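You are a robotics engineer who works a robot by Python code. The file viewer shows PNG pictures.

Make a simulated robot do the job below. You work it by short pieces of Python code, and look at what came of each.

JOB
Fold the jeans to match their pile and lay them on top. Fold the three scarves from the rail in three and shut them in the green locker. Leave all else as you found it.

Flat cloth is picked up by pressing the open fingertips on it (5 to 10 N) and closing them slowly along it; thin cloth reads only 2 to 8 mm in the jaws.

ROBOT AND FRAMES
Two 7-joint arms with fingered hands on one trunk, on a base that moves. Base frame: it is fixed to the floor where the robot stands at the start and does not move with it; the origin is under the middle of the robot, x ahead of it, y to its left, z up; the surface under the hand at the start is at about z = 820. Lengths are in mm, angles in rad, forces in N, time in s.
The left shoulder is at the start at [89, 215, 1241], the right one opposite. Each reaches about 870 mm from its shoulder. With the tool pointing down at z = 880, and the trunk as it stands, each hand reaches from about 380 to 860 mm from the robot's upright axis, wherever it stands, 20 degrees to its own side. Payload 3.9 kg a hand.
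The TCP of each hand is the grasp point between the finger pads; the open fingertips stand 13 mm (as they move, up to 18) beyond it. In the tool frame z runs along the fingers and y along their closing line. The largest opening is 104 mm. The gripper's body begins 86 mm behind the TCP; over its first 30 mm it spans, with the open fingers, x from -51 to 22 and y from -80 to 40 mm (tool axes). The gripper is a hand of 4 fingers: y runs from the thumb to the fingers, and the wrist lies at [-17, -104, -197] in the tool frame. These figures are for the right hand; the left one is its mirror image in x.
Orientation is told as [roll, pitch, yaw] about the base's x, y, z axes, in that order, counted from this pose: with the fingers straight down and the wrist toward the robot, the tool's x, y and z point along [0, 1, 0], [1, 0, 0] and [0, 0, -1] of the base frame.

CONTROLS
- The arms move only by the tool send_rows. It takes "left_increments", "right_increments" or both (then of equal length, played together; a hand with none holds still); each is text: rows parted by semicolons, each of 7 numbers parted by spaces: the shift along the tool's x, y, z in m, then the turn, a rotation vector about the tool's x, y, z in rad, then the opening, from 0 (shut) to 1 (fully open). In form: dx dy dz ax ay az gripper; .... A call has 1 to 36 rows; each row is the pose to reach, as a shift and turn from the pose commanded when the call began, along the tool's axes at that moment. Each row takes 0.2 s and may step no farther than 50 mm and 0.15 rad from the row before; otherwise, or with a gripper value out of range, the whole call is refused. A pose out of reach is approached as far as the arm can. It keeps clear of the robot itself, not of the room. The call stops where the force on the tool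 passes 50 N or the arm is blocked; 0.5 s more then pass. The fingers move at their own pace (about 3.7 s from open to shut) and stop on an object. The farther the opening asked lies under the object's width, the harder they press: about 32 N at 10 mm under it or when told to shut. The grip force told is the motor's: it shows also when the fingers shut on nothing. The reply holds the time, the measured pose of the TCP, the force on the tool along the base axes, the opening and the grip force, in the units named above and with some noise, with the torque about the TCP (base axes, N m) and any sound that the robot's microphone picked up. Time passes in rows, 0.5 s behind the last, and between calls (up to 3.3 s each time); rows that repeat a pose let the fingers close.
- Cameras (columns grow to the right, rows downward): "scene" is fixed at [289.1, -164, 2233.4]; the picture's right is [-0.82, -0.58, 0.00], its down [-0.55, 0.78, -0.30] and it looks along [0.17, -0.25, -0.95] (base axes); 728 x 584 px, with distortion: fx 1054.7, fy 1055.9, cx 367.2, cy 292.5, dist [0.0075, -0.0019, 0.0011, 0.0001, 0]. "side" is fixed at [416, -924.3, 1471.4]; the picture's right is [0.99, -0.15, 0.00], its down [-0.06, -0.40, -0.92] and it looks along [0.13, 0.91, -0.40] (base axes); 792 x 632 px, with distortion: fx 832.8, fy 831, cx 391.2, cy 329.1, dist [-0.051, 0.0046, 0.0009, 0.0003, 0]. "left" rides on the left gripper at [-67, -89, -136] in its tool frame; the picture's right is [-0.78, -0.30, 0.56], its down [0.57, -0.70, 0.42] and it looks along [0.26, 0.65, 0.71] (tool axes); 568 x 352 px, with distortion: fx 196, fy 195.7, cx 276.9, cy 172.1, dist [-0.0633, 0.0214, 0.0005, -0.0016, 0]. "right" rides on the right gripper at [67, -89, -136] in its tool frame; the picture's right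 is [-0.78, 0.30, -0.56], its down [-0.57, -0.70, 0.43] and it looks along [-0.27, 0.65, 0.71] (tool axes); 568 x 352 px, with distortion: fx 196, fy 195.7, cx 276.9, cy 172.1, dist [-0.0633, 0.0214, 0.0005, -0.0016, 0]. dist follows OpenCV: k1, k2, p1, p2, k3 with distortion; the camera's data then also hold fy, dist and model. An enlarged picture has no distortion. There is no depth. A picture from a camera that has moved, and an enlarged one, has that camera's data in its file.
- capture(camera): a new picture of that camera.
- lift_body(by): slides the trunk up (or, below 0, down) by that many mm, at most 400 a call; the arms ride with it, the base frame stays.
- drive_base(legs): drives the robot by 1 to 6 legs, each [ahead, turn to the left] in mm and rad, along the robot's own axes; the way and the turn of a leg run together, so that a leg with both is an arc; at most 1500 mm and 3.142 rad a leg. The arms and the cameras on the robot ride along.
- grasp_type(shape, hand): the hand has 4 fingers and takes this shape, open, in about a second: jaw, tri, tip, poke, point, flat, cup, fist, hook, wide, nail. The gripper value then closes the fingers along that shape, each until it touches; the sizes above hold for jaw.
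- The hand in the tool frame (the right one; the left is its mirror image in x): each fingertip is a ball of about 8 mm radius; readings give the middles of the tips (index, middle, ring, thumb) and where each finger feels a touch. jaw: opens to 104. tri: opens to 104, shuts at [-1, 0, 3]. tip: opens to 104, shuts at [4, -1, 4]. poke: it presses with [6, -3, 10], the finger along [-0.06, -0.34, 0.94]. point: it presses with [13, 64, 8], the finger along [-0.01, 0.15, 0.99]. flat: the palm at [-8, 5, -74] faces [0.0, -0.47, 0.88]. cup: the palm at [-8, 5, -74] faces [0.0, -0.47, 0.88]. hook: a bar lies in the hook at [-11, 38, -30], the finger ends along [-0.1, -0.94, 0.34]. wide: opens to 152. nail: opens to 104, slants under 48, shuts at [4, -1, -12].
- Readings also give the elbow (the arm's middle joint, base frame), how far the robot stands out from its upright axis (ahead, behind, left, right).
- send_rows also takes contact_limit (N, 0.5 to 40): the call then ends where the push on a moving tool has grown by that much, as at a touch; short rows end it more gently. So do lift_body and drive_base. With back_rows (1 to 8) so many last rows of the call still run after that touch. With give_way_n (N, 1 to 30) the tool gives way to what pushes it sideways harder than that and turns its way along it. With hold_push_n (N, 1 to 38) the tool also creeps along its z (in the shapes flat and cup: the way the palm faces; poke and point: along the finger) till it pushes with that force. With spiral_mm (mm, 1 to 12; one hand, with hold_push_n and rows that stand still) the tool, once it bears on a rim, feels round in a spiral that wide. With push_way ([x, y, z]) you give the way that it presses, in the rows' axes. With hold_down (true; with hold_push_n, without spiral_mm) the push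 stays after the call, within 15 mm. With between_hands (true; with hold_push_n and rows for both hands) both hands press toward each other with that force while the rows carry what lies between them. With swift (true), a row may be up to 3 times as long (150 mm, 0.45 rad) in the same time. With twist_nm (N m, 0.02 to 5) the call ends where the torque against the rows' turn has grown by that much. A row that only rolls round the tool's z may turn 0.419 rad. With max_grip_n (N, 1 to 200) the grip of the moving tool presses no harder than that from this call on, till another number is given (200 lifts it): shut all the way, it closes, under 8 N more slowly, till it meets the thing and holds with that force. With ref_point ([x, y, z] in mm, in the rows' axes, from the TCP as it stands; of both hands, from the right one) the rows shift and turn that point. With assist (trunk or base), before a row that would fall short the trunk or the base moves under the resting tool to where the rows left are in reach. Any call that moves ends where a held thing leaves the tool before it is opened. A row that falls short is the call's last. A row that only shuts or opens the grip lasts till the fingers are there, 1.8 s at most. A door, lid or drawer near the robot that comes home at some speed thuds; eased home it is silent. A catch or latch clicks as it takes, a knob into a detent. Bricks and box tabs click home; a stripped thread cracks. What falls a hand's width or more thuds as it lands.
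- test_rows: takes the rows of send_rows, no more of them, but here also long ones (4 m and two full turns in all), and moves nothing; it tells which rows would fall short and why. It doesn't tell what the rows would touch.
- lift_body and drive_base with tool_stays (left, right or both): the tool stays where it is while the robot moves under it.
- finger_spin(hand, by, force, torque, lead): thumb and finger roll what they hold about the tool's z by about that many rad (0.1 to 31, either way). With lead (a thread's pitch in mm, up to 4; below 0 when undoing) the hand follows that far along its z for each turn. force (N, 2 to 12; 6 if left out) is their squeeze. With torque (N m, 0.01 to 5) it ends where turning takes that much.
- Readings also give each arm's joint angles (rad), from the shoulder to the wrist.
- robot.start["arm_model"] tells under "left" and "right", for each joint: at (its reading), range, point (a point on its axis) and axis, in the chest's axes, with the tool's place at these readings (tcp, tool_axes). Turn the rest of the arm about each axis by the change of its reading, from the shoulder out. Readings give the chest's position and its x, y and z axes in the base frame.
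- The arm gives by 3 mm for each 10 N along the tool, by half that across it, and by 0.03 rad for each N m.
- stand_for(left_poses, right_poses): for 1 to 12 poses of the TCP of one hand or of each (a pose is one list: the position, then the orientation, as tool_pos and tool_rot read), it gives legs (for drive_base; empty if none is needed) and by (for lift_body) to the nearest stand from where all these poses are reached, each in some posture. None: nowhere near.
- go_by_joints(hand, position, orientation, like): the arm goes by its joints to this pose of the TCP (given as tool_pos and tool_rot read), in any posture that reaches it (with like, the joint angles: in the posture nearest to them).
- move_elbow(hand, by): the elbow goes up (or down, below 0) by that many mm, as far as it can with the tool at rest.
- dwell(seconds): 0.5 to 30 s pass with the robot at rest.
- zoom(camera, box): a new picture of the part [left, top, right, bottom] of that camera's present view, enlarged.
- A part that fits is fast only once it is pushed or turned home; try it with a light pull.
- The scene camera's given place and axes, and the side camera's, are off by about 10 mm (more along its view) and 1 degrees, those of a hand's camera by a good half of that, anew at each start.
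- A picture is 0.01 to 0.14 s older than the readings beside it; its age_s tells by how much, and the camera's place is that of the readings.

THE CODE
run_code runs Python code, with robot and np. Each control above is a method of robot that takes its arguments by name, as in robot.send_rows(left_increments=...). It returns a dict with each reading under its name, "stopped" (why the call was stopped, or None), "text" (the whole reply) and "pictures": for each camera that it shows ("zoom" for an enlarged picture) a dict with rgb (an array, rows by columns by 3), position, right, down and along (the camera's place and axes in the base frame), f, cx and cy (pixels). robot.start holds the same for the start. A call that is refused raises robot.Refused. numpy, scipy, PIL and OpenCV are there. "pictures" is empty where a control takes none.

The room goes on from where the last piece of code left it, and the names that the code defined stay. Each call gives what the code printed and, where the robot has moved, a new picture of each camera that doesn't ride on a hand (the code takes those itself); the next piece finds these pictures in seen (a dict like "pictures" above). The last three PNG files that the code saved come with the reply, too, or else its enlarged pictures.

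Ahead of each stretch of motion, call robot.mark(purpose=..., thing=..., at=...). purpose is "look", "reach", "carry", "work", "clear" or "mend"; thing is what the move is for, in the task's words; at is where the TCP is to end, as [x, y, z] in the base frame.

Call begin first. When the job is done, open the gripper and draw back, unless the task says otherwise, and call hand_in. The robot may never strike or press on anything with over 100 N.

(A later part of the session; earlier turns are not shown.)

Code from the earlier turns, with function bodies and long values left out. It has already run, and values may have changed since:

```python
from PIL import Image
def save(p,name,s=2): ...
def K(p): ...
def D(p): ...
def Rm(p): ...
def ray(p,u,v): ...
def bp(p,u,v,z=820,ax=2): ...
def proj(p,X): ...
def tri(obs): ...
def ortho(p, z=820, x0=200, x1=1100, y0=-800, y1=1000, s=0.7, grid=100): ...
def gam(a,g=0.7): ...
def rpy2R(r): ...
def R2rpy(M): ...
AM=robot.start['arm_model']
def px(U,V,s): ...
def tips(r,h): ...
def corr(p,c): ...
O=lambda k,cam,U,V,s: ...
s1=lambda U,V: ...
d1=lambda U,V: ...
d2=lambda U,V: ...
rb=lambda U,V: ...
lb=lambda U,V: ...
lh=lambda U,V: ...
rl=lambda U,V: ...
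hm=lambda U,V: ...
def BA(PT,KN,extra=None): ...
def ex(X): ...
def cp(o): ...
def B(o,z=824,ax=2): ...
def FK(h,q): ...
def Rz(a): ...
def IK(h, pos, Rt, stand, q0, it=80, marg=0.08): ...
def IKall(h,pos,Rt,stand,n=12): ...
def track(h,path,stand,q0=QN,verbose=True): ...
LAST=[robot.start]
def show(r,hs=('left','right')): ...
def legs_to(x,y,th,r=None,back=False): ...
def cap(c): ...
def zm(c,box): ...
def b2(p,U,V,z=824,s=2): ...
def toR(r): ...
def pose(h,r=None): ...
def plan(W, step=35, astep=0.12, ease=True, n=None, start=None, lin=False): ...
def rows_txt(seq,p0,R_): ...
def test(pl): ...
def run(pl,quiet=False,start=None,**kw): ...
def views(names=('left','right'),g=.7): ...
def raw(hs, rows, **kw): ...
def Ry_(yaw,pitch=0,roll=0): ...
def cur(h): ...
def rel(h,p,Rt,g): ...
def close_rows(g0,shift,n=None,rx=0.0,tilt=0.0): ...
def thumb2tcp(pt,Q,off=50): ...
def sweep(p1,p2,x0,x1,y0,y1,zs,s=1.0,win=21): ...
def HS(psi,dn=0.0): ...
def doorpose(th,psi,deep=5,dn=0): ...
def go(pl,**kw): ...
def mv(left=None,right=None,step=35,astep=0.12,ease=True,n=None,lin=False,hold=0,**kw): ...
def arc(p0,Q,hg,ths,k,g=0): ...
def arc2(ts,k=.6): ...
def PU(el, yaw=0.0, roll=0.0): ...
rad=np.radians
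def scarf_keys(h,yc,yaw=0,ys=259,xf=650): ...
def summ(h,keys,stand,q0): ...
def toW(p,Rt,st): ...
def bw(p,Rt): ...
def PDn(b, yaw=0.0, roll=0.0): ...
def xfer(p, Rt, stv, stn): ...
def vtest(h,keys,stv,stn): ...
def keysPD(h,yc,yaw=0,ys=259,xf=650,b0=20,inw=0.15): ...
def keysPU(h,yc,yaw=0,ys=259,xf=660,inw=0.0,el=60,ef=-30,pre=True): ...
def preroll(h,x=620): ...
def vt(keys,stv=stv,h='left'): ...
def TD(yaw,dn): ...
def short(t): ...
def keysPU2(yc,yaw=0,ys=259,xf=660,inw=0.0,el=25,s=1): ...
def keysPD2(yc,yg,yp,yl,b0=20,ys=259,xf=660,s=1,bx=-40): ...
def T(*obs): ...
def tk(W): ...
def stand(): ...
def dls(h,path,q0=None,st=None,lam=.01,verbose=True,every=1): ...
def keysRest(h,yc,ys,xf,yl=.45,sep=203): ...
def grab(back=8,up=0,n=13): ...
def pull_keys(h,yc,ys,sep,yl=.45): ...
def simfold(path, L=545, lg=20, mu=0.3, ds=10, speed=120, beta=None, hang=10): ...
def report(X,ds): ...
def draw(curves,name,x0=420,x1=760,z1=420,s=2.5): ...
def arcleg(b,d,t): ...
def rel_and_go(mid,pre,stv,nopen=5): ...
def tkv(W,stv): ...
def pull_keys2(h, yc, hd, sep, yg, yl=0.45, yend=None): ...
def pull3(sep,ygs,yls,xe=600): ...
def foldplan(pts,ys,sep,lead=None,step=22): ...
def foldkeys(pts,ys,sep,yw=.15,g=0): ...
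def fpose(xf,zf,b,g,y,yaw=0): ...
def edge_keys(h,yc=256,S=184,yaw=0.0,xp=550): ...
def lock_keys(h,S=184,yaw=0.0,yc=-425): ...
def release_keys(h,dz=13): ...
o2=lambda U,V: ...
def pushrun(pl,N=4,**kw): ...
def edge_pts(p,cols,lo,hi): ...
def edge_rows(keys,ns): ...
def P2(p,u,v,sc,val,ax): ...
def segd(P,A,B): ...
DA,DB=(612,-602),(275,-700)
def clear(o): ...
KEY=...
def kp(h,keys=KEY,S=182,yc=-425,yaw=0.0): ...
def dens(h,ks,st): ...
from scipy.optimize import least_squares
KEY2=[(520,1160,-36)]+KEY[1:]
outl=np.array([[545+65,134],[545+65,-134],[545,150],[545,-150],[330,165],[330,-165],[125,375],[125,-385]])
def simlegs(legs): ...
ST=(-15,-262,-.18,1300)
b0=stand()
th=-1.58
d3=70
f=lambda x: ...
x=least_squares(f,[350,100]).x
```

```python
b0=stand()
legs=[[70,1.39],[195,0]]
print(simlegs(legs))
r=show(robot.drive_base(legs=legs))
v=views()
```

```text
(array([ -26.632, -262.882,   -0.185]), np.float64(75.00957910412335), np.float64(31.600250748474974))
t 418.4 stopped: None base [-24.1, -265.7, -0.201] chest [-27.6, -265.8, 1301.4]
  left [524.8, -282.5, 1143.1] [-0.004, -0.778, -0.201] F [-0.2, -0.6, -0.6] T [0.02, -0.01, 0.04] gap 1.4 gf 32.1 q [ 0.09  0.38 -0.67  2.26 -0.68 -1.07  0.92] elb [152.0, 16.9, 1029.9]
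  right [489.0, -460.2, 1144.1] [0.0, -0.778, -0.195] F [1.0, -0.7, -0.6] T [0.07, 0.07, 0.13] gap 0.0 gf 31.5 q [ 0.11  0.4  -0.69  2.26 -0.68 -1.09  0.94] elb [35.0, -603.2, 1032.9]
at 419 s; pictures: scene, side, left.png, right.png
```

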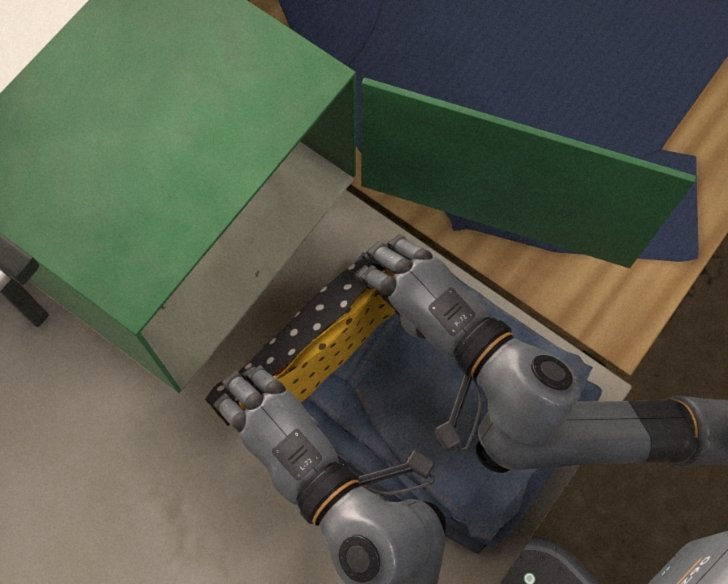

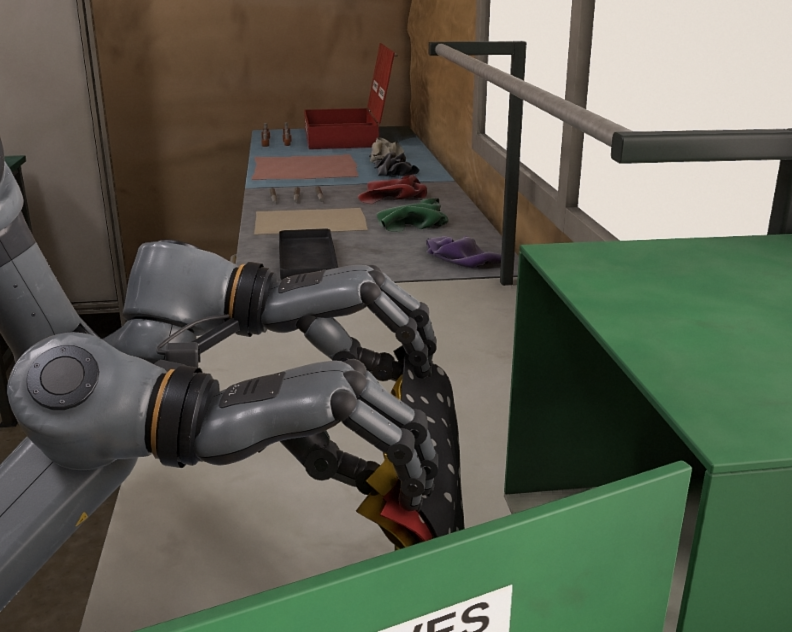

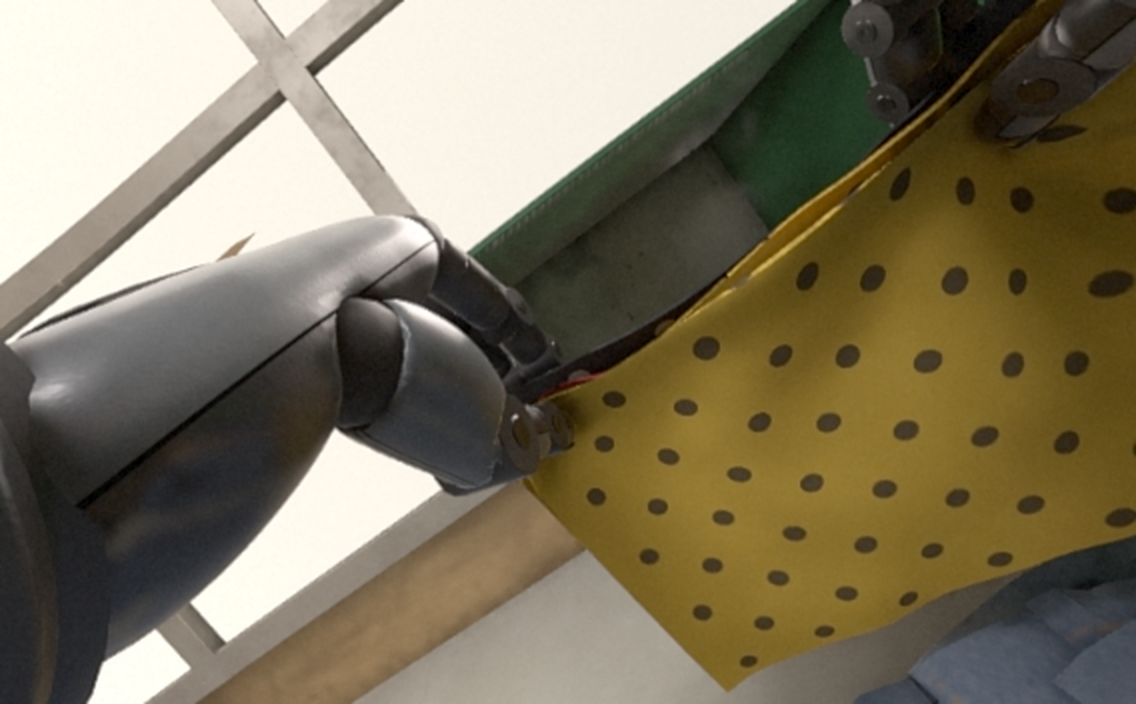

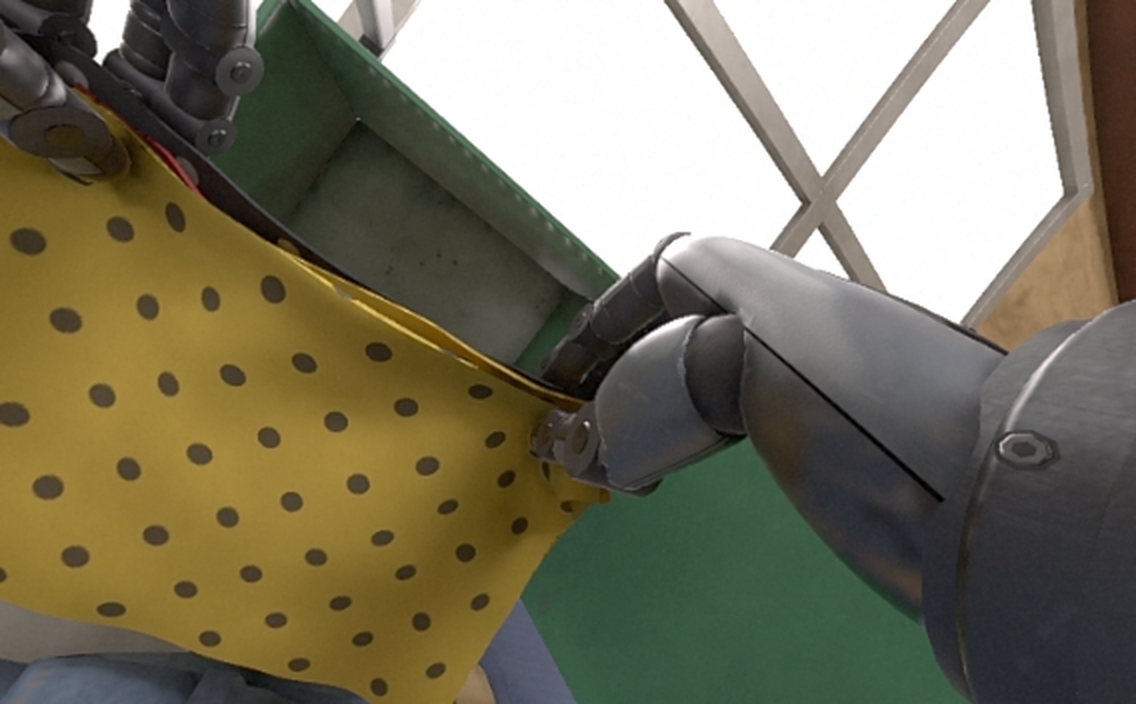

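```python
def draw(p,pts,name,sc=1.5,g=.8):
    im=Image.fromarray(gam(p['rgb'],g));im=im.resize((int(im.width*sc),int(im.height*sc)),Image.LANCZOS)
    from PIL import ImageDraw
    d=ImageDraw.Draw(im)
    for (u,v_) in proj(p,pts):
        u=(u+.5)*sc;v_=(v_+.5)*sc;d.ellipse([u-3,v_-3,u+3,v_+3],outline=(255,0,255),width=2)
    im.save(name)
def handpts(h):
    p,Q=pose(h);m=1 if h=='right' else -1
    return [p+Q@np.array(t) for t in LAST[0][h+'_fingertips']]+[p+Q@np.array([m*-17,-104,-197]),p+Q@np.array([m*67,-89,-136])]
pts=handpts('left')+handpts('right')
z1=zm('scene',[190,220,610,584]);draw(z1,pts,'a.png',1.7)
z2=zm('side',[0,220,500,580]);draw(z2,pts,'b.png',1.6)
print(np.round(pts))
```

```text
[[ 533. -292. 1148.]
 [ 538. -274. 1147.]
 [ 530. -254. 1145.]
 [ 522. -280. 1137.]
 [ 320. -223. 1210.]
 [ 356. -316. 1178.]
 [ 500. -454. 1148.]
 [ 499. -474. 1150.]
 [ 488. -490. 1149.]
 [ 485. -461. 1138.]
 [ 277. -436. 1211.]
 [ 346. -364. 1179.]]
at 420 s; pictures: a.png, b.png
```

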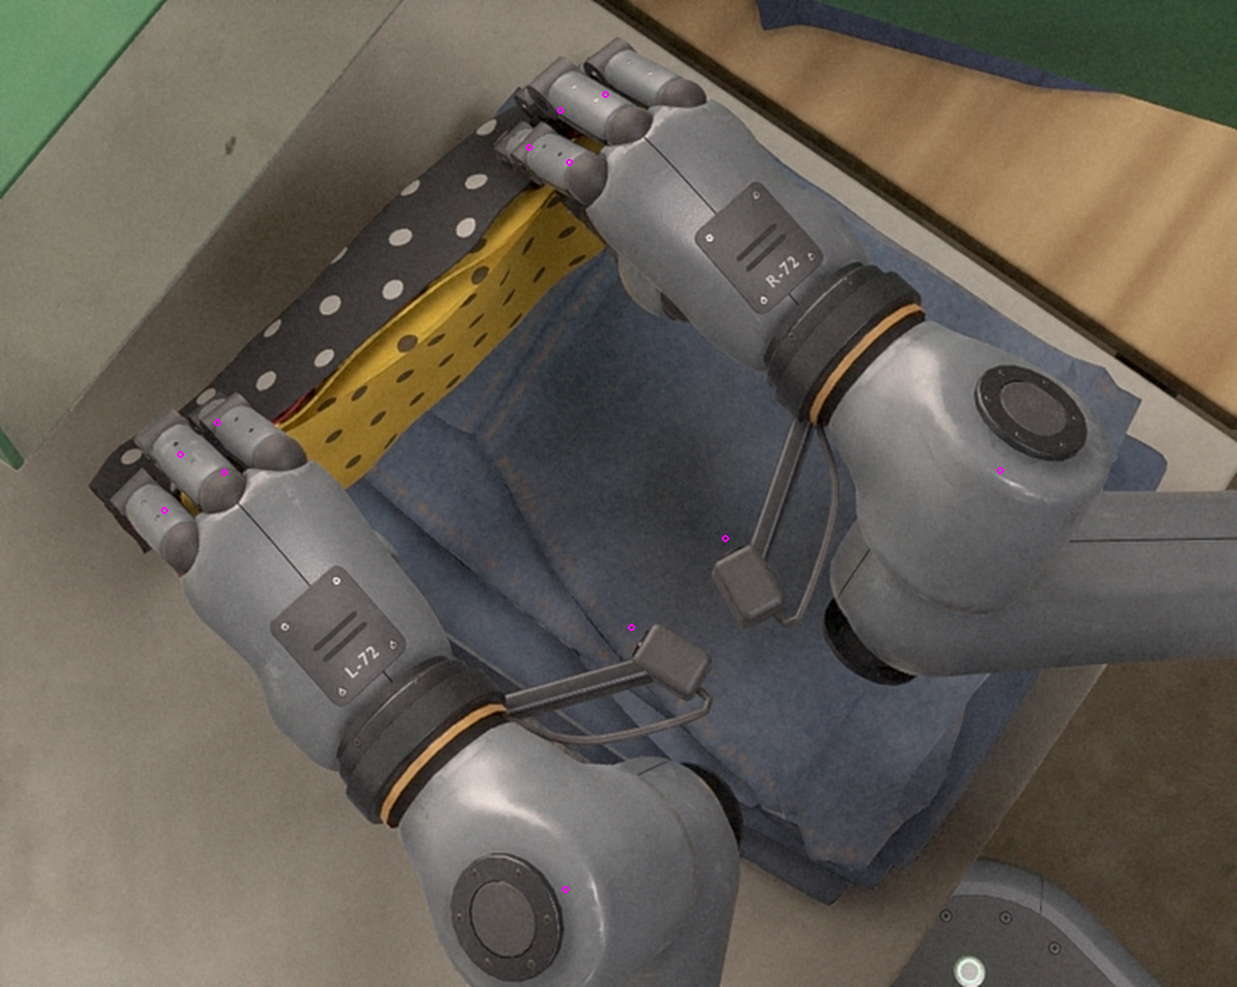

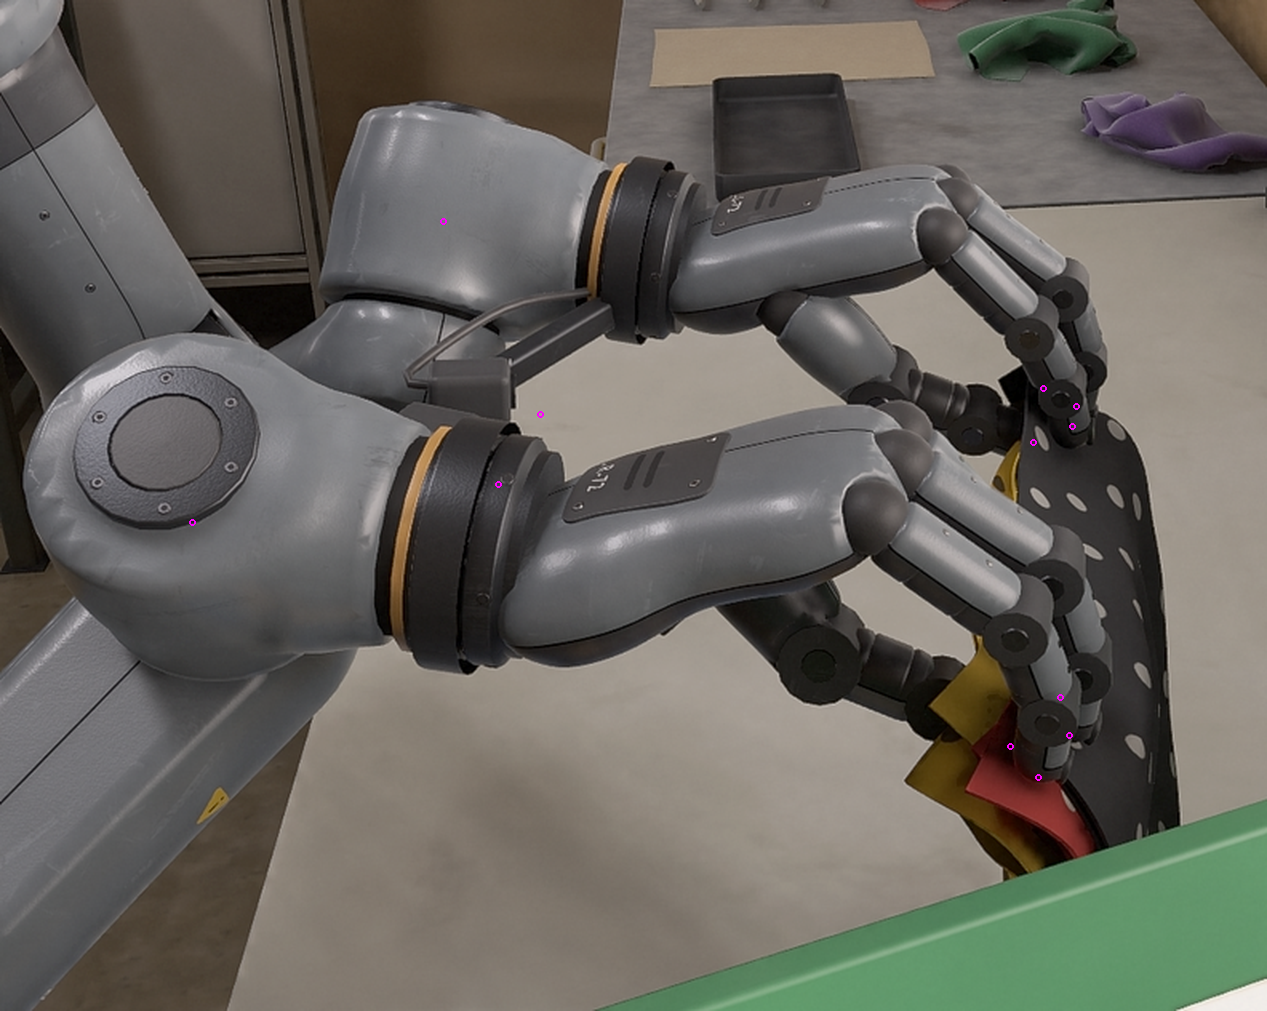

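```python
def tl(h,X):
    p,Q=pose(h);return (Q.T@(X-p)).round(1)
obs={'R fi':('right',(709,238),(711,440)),'R fo':('right',(756,194),(695,483)),'R ro':('right',(811,257),(577,507)),'R cap':('right',(1032,411),(167,440)),
     'L fi':('left',(336,580),(808,204)),'L ri':('left',(393,646),(721,226)),'R knuck ring':('right',(686,92),(876,516)),'L knuck idx':('left',(287,452),(942,236))}
for k,(h,a,b) in obs.items():
    X,e=T((z1,*a,1.7),(z2,*b,1.6));print(k,X,e,'tool',tl(h,X))
X,e=T((z1,336,580,1.7),(z2,808,204,1.6))
print('L fo',tl('left',bp(z1,*px(284,626,1.7),X[2])))
o=dls('right',[pose('right')],verbose=False)[0];print(o[2][5],o[3][5],o[1])
print(LAST[0]['right_joint angles'])
```

```text
R fi [ 410.7 -442.  1227.9] [0.4, 0.4] tool [   2.7    1.6 -116.1]
R fo [ 406.2 -465.9 1228.4] [0.4, 0.4] tool [ -21.6    2.1 -116.3]
R ro [ 376.8 -459.9 1220.9] [0.5, 0.5] tool [ -21.4  -24.5 -132. ]
R cap [ 279.8 -451.6 1242.9] [0.2, 0.2] tool [ -32.1  -78.  -215.6]
L fi [ 447.  -261.7 1224.1] [0.4, 0.4] tool [   4.4   -0.4 -114.1]
L ri [ 417.6 -255.5 1215.5] [0.6, 0.6] tool [   4.5  -27.8 -129.1]
R knuck ring [ 449.8 -484.6 1225.8] [0.8, 0.8] tool [-31.5  33.3 -81.9]
L knuck idx [ 489.6 -289.  1220.5] [0.5, 0.5] tool [-13.7  30.7 -78.4]
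L fo [  28.8    0.1 -113.7]
[ 277.409 -435.505 1210.811] [ 0.002 -0.601  0.8  ] 3.113442275577916e-13
[0.11, 0.405, -0.688, 2.257, -0.682, -1.093, 0.942]
at 420 s; pictures: none, as the robot has not moved
```

```python
S0=181.5
def mid():
    a,Qa=pose('left');b,Qb=pose('right');c=(a+b)/2;d=a-b
    return [c[0],c[1],c[2],np.arctan2(-d[0],d[1]),np.degrees(np.arcsin((Qa[2,2]+Qb[2,2])/2))]
def bothW(keys,g=0):
    W={'left':[],'right':[]}
    for k in keys:
        x,y,z,yw,b=k[:5];gg=k[5] if len(k)>5 else g
        for h,s_ in (('left',1),('right',-1)):
            W[h].append((np.array([x,y,z])+Rz(yw)@[0,s_*S0/2,0],PDn(rad(b),yw),gg))
    return W
def sph(h,p,Q,wr,ax6):
    m=1 if h=='right' else -1
    t=lambda x,y,z:p+Q@np.array([m*x,y,z])
    a=ax6*np.sign(ax6@Q[:,1] if abs(ax6@Q[:,1])>.05 else 1)
    fl=Q@np.array([0,.66,.75])
    return [('kn',t(-11,40,-76),12),('knr',t(-37,33,-82),13),('pip',t(-11,42,-33),11),('pipr',t(-37,36,-38),12),('thumb',t(5,-42,-55),13),('cam',t(67,-95,-150),22),
            ('ring',wr+65*fl,42),('wr',wr,50),('wrtop',wr+10*a,45),('fork',wr-72*a,43)]
YL,YR,XF,ZF,ZR,XB=-253-4,-598.5-4,626-2,977-3,1235-3,901-2
def boxclear(c,r_):
    dx=max(0,XF-c[0])
    d={'L':np.hypot(dx,YL-c[1]) if c[1]<YL else -1,'R':np.hypot(dx,c[1]-YR),'floor':np.hypot(dx,max(0,c[2]-ZF)),'roof':np.hypot(dx,max(0,ZR-c[2]))}
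    if c[1]>=YL: d['L']=dx
    return {k:v-r_ for k,v in d.items()}
def chk(pl,q0=None):
    for h in pl:
        o=dls(h,[(p,Q) for p,Q,g in pl[h]],verbose=False,q0=None if q0 is None else q0[h]);best={}
        for (p,Q,g),a in zip(pl[h],o):
            for nm,c,r_ in sph(h,p,Q,a[2][5],a[3][5]):
                for k,v_ in boxclear(c,r_).items():
                    if k not in best or v_<best[k][0]: best[k]=(round(v_),nm,int(p[0]))
        print(h,best,'door/jeans/edges',clear(o),'e%.0f'%max(a[1] for a in o),'q_end',o[-1][0].round(2))
YW=-0.014
print(mid())
pre=[(515,-400,1150,-.10,-29),(535,-428,1156,YW,-13)]
ins=[(680,-430,1156,YW,-13),(820,-432,1148,YW,-19),(810,-432,1122,YW,-25),(780,-431,1072,YW,-34),(728,-431,1027,YW,-44),(682,-430,1005,YW,-50)]
chk(plan(bothW(pre+ins),step=20,astep=.07))
pl=plan(bothW(pre),step=20,astep=.07);print(len(pl['left']));test(pl)
print(tk({h:[(p,Q) for p,Q,g in w] for h,w in bothW(pre+ins).items()}))
```

```text
[np.float64(506.9), np.float64(-371.35), np.float64(1143.6), np.float64(-0.19880202868337568), np.float64(-45.42365094008743)]
left {'L': (-20, 'fork', 819), 'R': (175, 'cam', 803), 'floor': (30, 'fork', 803), 'roof': (6, 'kn', 743)} door/jeans/edges (231, 104, 21) e0 q_end [ 0.38  0.02 -0.48  1.32 -0.99 -0.8   1.27]
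right {'L': (174, 'cam', 790), 'R': (-16, 'fork', 817), 'floor': (34, 'thumb', 680), 'roof': (6, 'kn', 740)} door/jeans/edges (18, 97, 17) e3 q_end [ 0.55  0.54 -0.77  1.34 -0.56 -0.45  1.42]
11
TEST 11 every row is in reach
left fingertips at the last pose, as now bent (base frame): [[543.0, -346.0, 1166.0], [544.0, -327.0, 1166.0], [535.0, -308.0, 1157.0], [537.0, -336.0, 1149.0]]
right fingertips at the last pose, as now bent (base frame): [[541.0, -511.0, 1164.0], [541.0, -530.0, 1166.0], [535.0, -549.0, 1163.0], [534.0, -521.0, 1149.0]]
every row is in reach
left
at 420 s; pictures: scene, side
```

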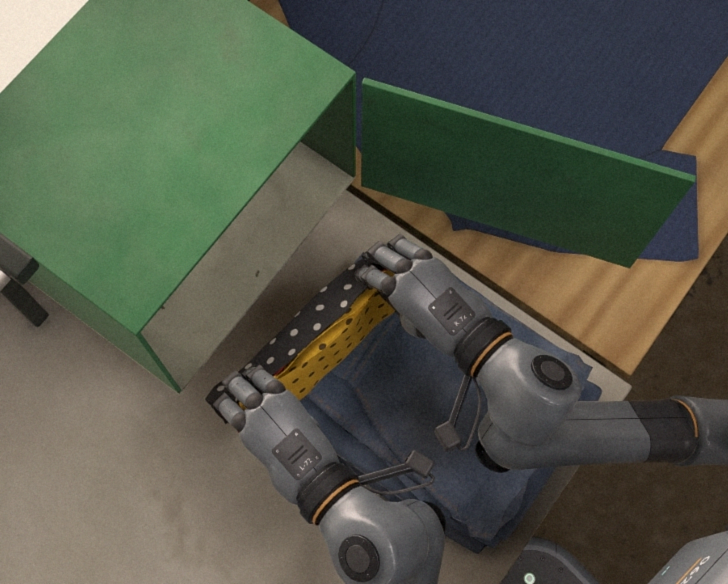

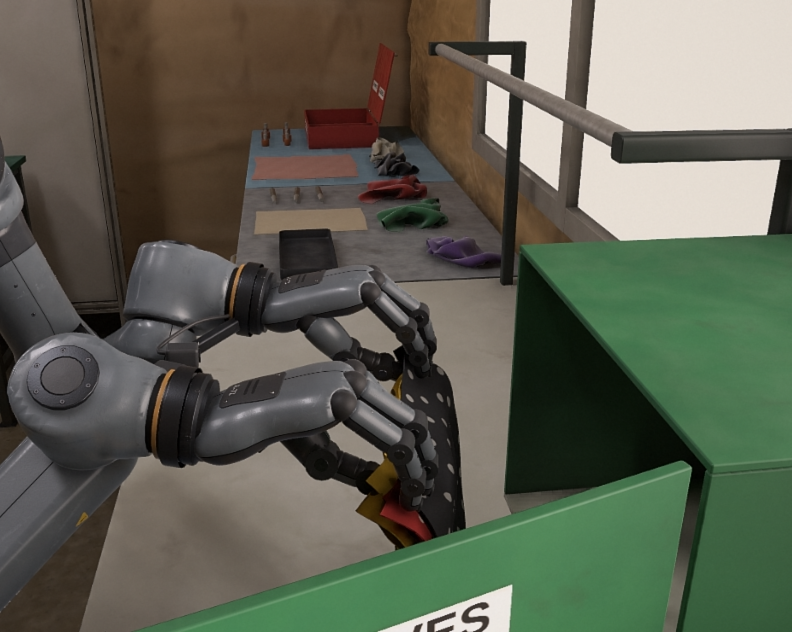

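```python
X,e=T((z1,628,124,1.7),(z2,905,455,1.6));print('mid knuckle',X,e,tl('right',X))
st_old=(-258.5,254.6,.003,1183.6)
for h,y,q0,x0 in (('left',347.6,[-0.29,0.6,-0.84,1.92,-1.64,-0.88,1.94],177.6),('right',166.5,[-0.27,0.62,-0.88,1.93,-1.61,-0.92,1.94],173.3)):
    W={h:[([x0+1,y,852],PDn(rad(-39)),0),([200,y,905],PDn(rad(-43)),0),([250,y,975],PDn(rad(-45)),0),([286,y,1026],PDn(rad(-45)),0)]}
    pp=plan(W,step=16,astep=.06,start={h:(np.array([x0,y,834.]),PDn(rad(-38)))})[h]
    print(h,dls(h,[(p,Q) for p,Q,g in pp],q0=q0,st=st_old,verbose=False)[-1][0].round(2),cur(h).round(2))
def chk(pl,q0=None,st=None,every=0):
    res={}
    for h in pl:
        o=dls(h,[(p,Q) for p,Q,g in pl[h]],verbose=False,q0=None if q0 is None else q0[h],st=st);best={}
        aprev=None
        for n,((p,Q,g),a) in enumerate(zip(pl[h],o)):
            ax=a[3][5]*(1 if h=='right' else -1)
            S_=sph(h,p,Q,a[2][5],ax);S_[-1]=('fork',a[2][5]-72*ax,43);S_[-2]=('wrtop',a[2][5]+10*ax,45)
            for nm,c,r_ in S_:
                d=boxclear(c,r_);d['door']=np.hypot(segd(c[:2],(610,-608),(275,-700)),max(0,973-c[2]))-r_
                for k,v_ in d.items():
                    if k not in best or v_<best[k][0]: best[k]=(round(v_),nm,int(p[0]))
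            if every and n%every==0: print('    ',p.round(0),a[0].round(2),'elb',a[2][3].round(0),'fork dir',(-ax).round(2))
        print(h,{k:v_ for k,v_ in best.items() if v_[0]<60},'door/jeans/edges',clear(o),'e%.0f'%max(a[1] for a in o));res[h]=o
    return res
for b_ in (-22,-26,-30):
    zt=1235-3-9-(40*np.cos(rad(b_))-76*np.sin(rad(b_))+12)
    pre=[(535,-426,zt,YW,b_)]
    ins=[(680,-427,zt,YW,b_),(792,-428,zt,YW,b_),(786,-428,1120,YW,b_-3),(760,-428,1072,YW,-36),(710,-428,1027,YW,-44),(660,-428,1005,YW,-50),(695,-428,1005,YW,-50)]
    print(b_,zt);chk(plan(bothW(pre+ins),step=20,astep=.07),every=4 if b_==-26 else 0)
```

```text
mid knuckle [ 459.6 -460.5 1229.3] [0.8, 0.8] [ -6.   39.3 -80.9]
left [ 0.08  0.37 -0.67  2.25 -0.7  -1.06  0.91] [ 0.09  0.38 -0.67  2.26 -0.68 -1.07  0.92]
right [ 0.1   0.4  -0.69  2.25 -0.7  -1.09  0.95] [ 0.11  0.4  -0.69  2.26 -0.68 -1.09  0.94]
-22 1145.442544717719
left {'L': (4, 'fork', 793), 'floor': (33, 'thumb', 696), 'roof': (9, 'kn', 695)} door/jeans/edges (237, 102, 36) e0
right {'R': (7, 'fork', 790), 'floor': (33, 'thumb', 693), 'roof': (9, 'kn', 692), 'door': (-26, 'fork', 790)} door/jeans/edges (29, 70, 35) e2
-26 1141.7320309920635
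     [ 525. -289. 1143.] [ 0.09  0.36 -0.69  2.23 -0.75 -1.05  0.95] elb [ 151.   11. 1027.] fork dir [-0.2  -0.55 -0.81]
     [ 532. -332. 1142.] [ 0.14  0.25 -0.78  1.95 -1.26 -1.04  1.31] elb [ 159.  -25. 1022.] fork dir [ 0.11 -0.26 -0.96]
     [ 576. -336. 1142.] [ 0.24  0.24 -0.73  1.79 -1.32 -1.01  1.44] elb [ 187.  -35. 1029.] fork dir [ 0.19 -0.14 -0.97]
     [ 671. -336. 1142.] [ 0.44  0.24 -0.62  1.5  -1.26 -0.9   1.55] elb [ 244.  -54. 1055.] fork dir [ 0.19 -0.02 -0.98]
     [ 767. -337. 1142.] [ 0.69  0.24 -0.58  1.11 -1.27 -0.78  1.76] elb [ 302.  -78. 1099.] fork dir [ 0.19  0.19 -0.96]
     [ 782. -337. 1108.] [ 0.72  0.21 -0.57  1.   -1.24 -0.74  1.78] elb [ 305.  -89. 1104.] fork dir [ 0.11  0.21 -0.97]
     [ 735. -337. 1045.] [ 0.56  0.15 -0.56  1.16 -1.09 -0.77  1.56] elb [ 266.  -86. 1070.] fork dir [-0.06 -0.01 -1.  ]
     [ 662. -337. 1005.] [ 0.36  0.11 -0.59  1.41 -0.95 -0.88  1.32] elb [ 213.  -80. 1039.] fork dir [-0.21 -0.25 -0.94]
left {'L': (14, 'fork', 793), 'floor': (33, 'thumb', 696), 'roof': (9, 'kn', 671)} door/jeans/edges (238, 102, 37) e0
     [ 491. -467. 1144.] [ 0.09  0.43 -0.67  2.25 -0.69 -1.02  0.97] elb [  26. -610. 1034.] fork dir [ 0.01  0.58 -0.82]
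     [ 522. -513. 1142.] [-0.03  0.46 -0.44  2.07 -0.94 -0.45  1.28] elb [ -11. -618. 1037.] fork dir [ 0.13  0.28 -0.95]
     [ 581. -517. 1142.] [ 0.09  0.29 -0.32  1.82 -1.13 -0.22  1.4 ] elb [  37. -582. 1026.] fork dir [ 0.19  0.17 -0.97]
     [ 669. -518. 1142.] [ 0.33  0.04 -0.12  1.46 -1.32 -0.03  1.41] elb [ 118. -525. 1037.] fork dir [ 0.19  0.16 -0.97]
     [ 764. -518. 1142.] [ 0.74 -0.29  0.43  1.   -1.2   0.22  0.81] elb [ 212. -442. 1106.] fork dir [ 0.15  0.69 -0.71]
     [ 780. -519. 1108.] [ 0.81 -0.27  0.48  0.86 -1.17  0.2   0.75] elb [ 225. -448. 1117.] fork dir [ 0.08  0.73 -0.68]
     [ 733. -519. 1045.] [ 0.56  0.17 -0.3   1.06 -1.09 -0.14  1.44] elb [ 174. -558. 1074.] fork dir [-0.06  0.13 -0.99]
     [ 660. -519. 1005.] [ 0.44  0.5  -0.67  1.44 -0.55 -0.45  1.28] elb [ 124. -636. 1076.] fork dir [-0.2   0.29 -0.94]
right {'R': (27, 'ring', 782), 'floor': (33, 'thumb', 693), 'roof': (9, 'kn', 689), 'door': (31, 'wrtop', 790)} door/jeans/edges (29, 74, 36) e0
-30 1138.3589838486225
left {'L': (19, 'ring', 782), 'floor': (33, 'thumb', 696), 'roof': (9, 'kn', 667)} door/jeans/edges (238, 103, 37) e0
right {'R': (27, 'ring', 779), 'floor': (33, 'thumb', 693), 'roof': (9, 'kn', 665), 'door': (33, 'ring', 759)} door/jeans/edges (29, 84, 36) e0
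at 420 s; pictures: none, as the robot has not moved
```

```python
pre=[(540,-426,1146,YW,-28)]
pl=plan(bothW(pre),step=16,astep=.06);print(len(pl['left']))
robot.mark(purpose='carry',thing='the three folded scarves',at=[540,-426,1146])
r=go(pl)
v=views()
z2=zm('side',[250,220,792,620]);save(gam(z2['rgb'],.7),'b.png',1.5)
```

```text
8
t 422.1 stopped: None base [-24.1, -265.6, -0.201] chest [-27.1, -266.1, 1301.6]
  left [542.1, -335.5, 1145.5] [-0.01, -1.08, -0.004] F [-0.1, -0.5, -0.9] T [0.01, -0.04, 0.01] gap 1.2 gf 31.9 q [ 0.18  0.22 -0.78  1.89 -1.31 -1.06  1.35] elb [167.1, -34.8, 1022.9]
  right [539.0, -517.0, 1145.1] [0.005, -1.082, -0.016] F [2.0, -0.6, -0.4] T [0.03, 0.07, 0.2] gap 0.0 gf 31.9 q [-0.01  0.42 -0.38  2.   -0.96 -0.33  1.3 ] elb [1.0, -608.1, 1033.0]
  + left joints allow a turn about the tool's z of [5.934, -0.524]
  + right joints allow a turn about the tool's z of [0.524, -5.585]
at 423 s; pictures: scene, side, left.png, right.png, b.png
```

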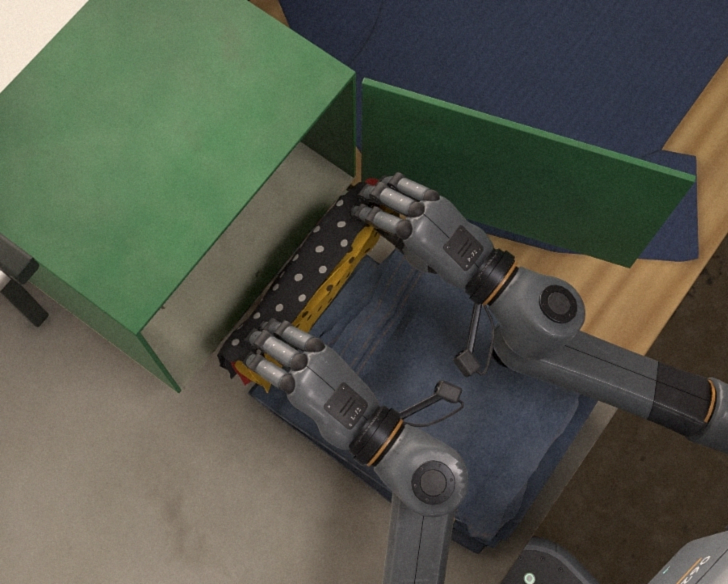

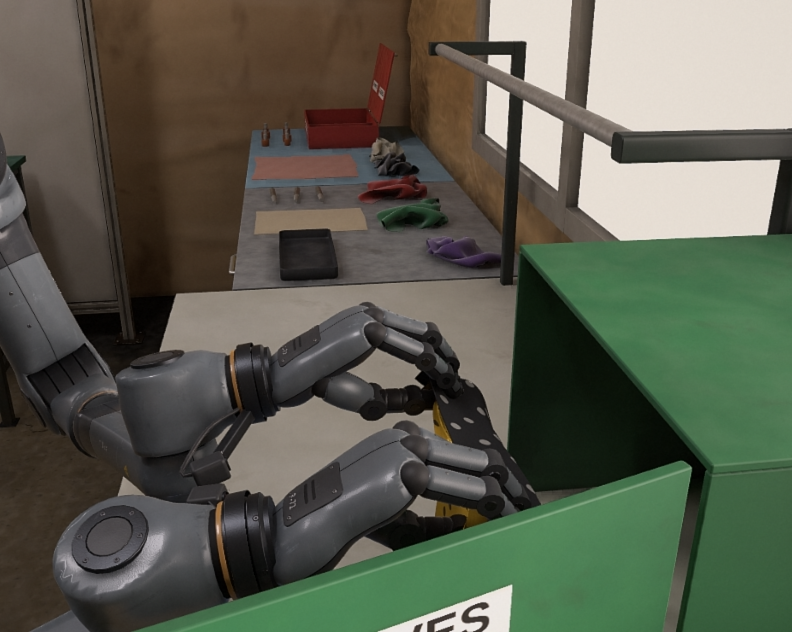

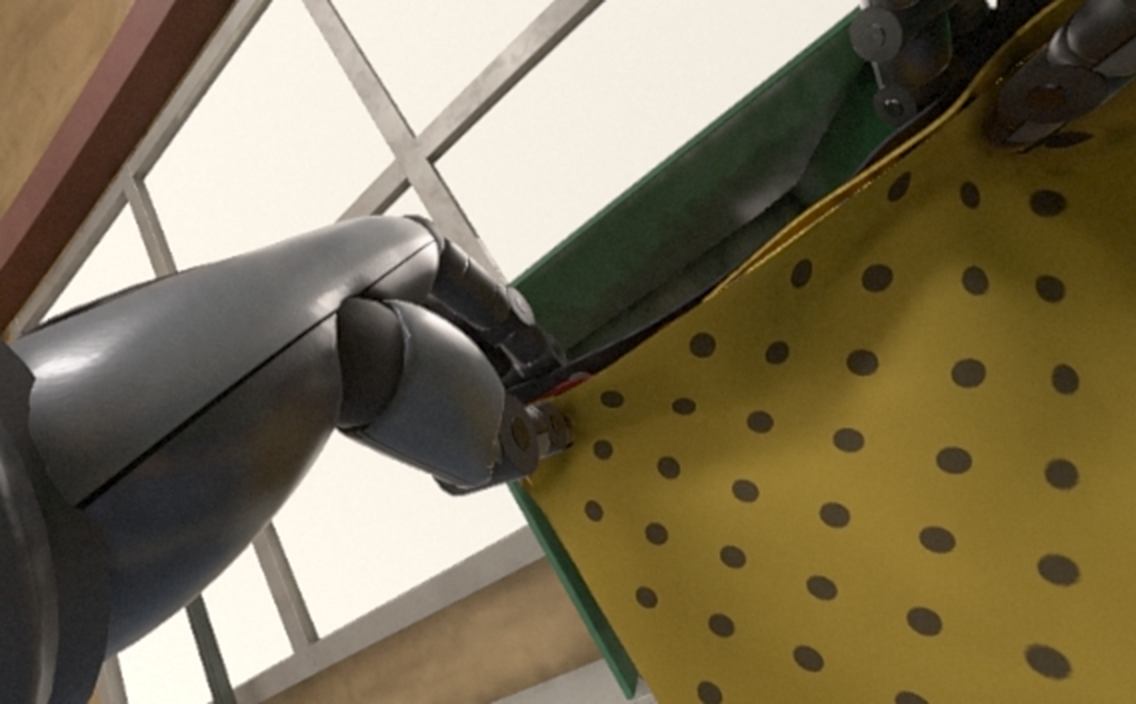

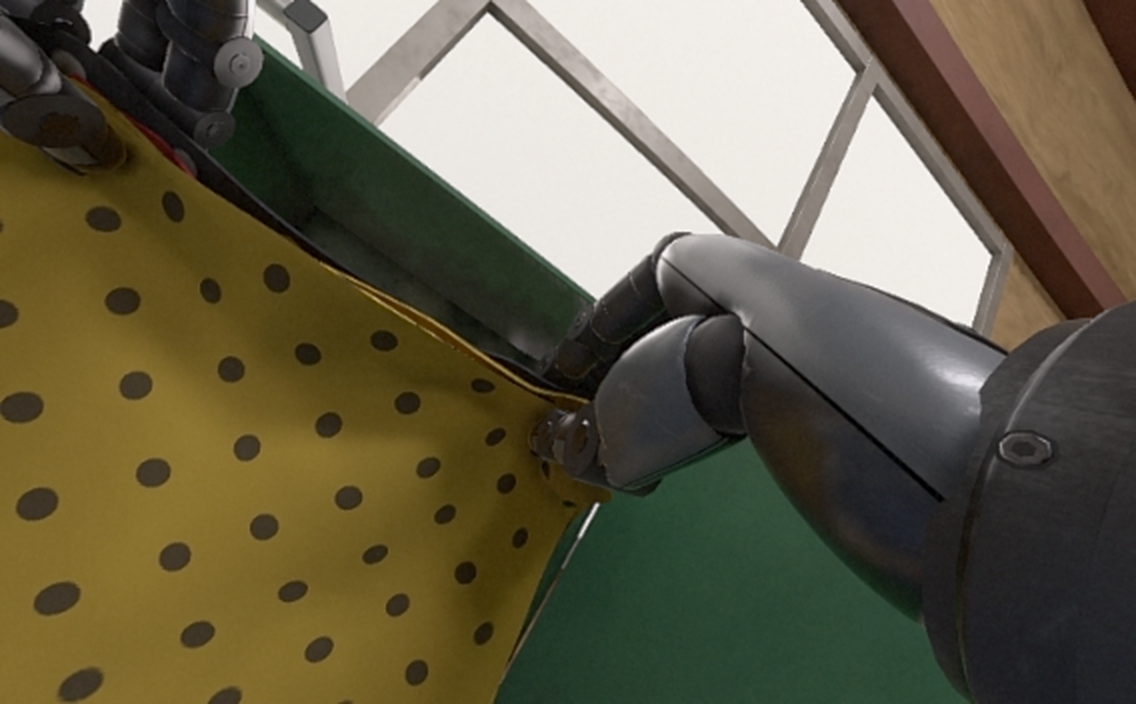

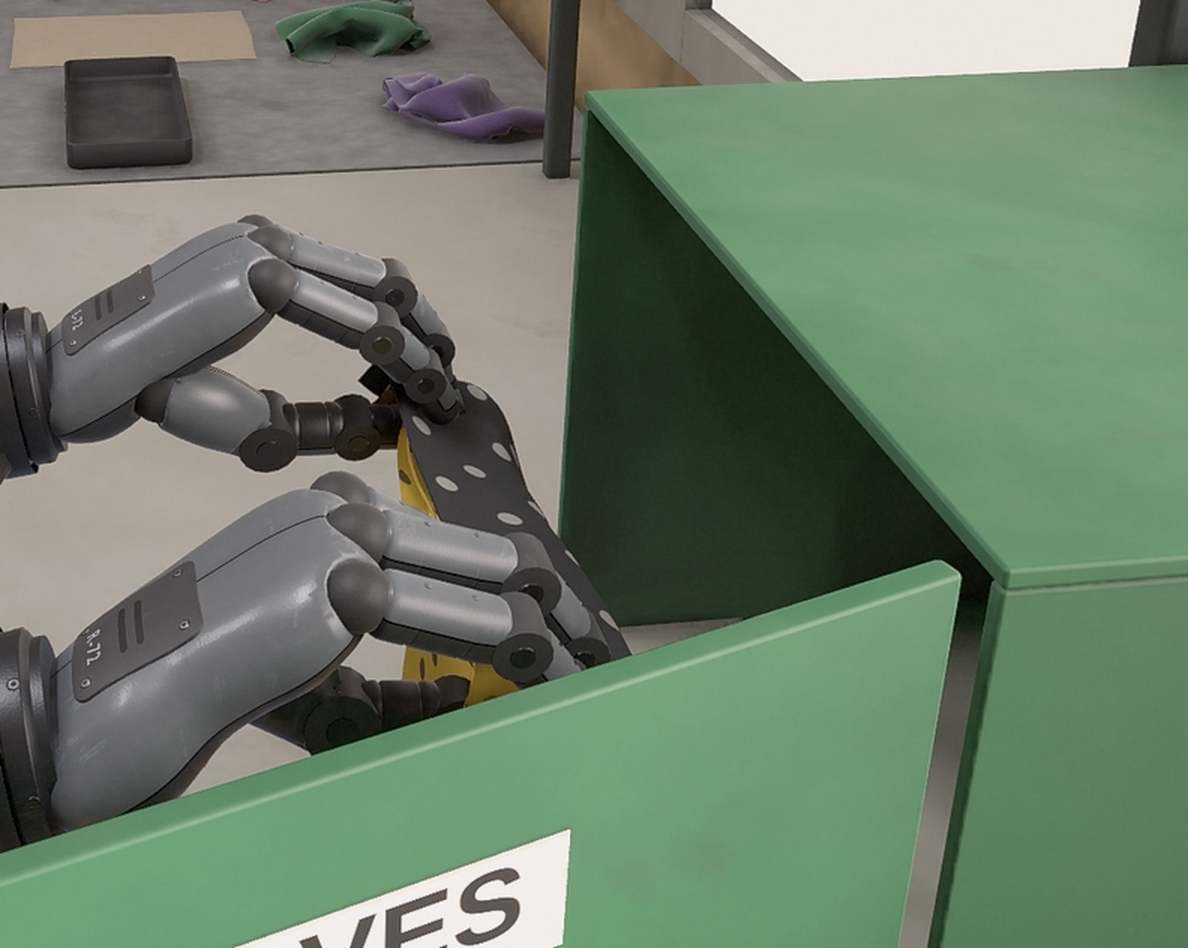

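```python
v=views()
z1=zm('scene',[150,140,450,420]);save(gam(z1['rgb'],.7),'a.png',1.5)
def dots(p):
    im=p['rgb'].astype(float);R_,G_,B_=im[...,0],im[...,1],im[...,2]
    yel=((R_-B_)>0.55*R_)&(G_>0.6*R_)&(R_>18)
    from scipy import ndimage as ni
    yel=ni.binary_opening(yel,iterations=1)
    holes=ni.binary_fill_holes(yel)&~yel
    lab,n=ni.label(holes);out=[]
    for i in range(1,n+1):
        yy,xx=np.nonzero(lab==i)
        if 12<len(xx)<700: out.append((xx.mean(),yy.mean(),len(xx)))
    return out
dl,dr=dots(v['left']),dots(v['right']);print(len(dl),len(dr))
for a in dl:
    best=[]
    for b in dr:
        X,e=tri([(v['left'],a[0],a[1]),(v['right'],b[0],b[1])])
        if 480<X[0]<620 and max(e)<2.5: best.append((X.round(0).tolist(),max(e),(round(2*b[0]),round(2*b[1]))))
    if best: print((round(2*a[0]),round(2*a[1])),best)
```

```text
30 31
(898, 186) [([543.0, -483.0, 1142.0], 0.6, (482, 385))]
(969, 193) [([484.0, -458.0, 1127.0], 1.3, (410, 400)), ([555.0, -503.0, 1127.0], 0.2, (495, 436))]
(1046, 201) [([567.0, -524.0, 1110.0], 0.1, (506, 482))]
(801, 272) [([537.0, -441.0, 1136.0], 0.5, (383, 340))]
(876, 274) [([548.0, -462.0, 1121.0], 0.6, (410, 400))]
(1047, 286) [([564.0, -505.0, 1087.0], 0.3, (447, 510))]
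(702, 343) [([533.0, -401.0, 1134.0], 0.1, (276, 279))]
(777, 351) [([546.0, -421.0, 1117.0], 0.3, (307, 353))]
(967, 371) [([546.0, -463.0, 1080.0], 0.4, (347, 497))]
(611, 398) [([537.0, -362.0, 1136.0], 0.6, (172, 205))]
(848, 438) [([551.0, -423.0, 1078.0], 0.3, (246, 447))]
(953, 458) [([547.0, -444.0, 1058.0], 0.5, (263, 526))]
(1061, 474) [([482.0, -436.0, 1077.0], 1.9, (174, 556)), ([554.0, -466.0, 1039.0], 0.6, (292, 591))]
(745, 488) [([551.0, -383.0, 1079.0], 0.1, (135, 385))]
(834, 513) [([550.0, -404.0, 1058.0], 0.3, (152, 472))]
(936, 537) [([551.0, -426.0, 1037.0], 0.6, (174, 556))]
(1056, 567) [([481.0, -425.0, 1065.0], 1.7, (56, 598)), ([552.0, -447.0, 1018.0], 0.9, (197, 634))]
(821, 585) [([550.0, -386.0, 1038.0], 0.5, (36, 503))]
(923, 617) [([550.0, -408.0, 1017.0], 0.8, (56, 598))]
(1045, 657) [([551.0, -428.0, 998.0], 1.0, (80, 684))]
at 423 s; pictures: left.png, right.png, a.png
```

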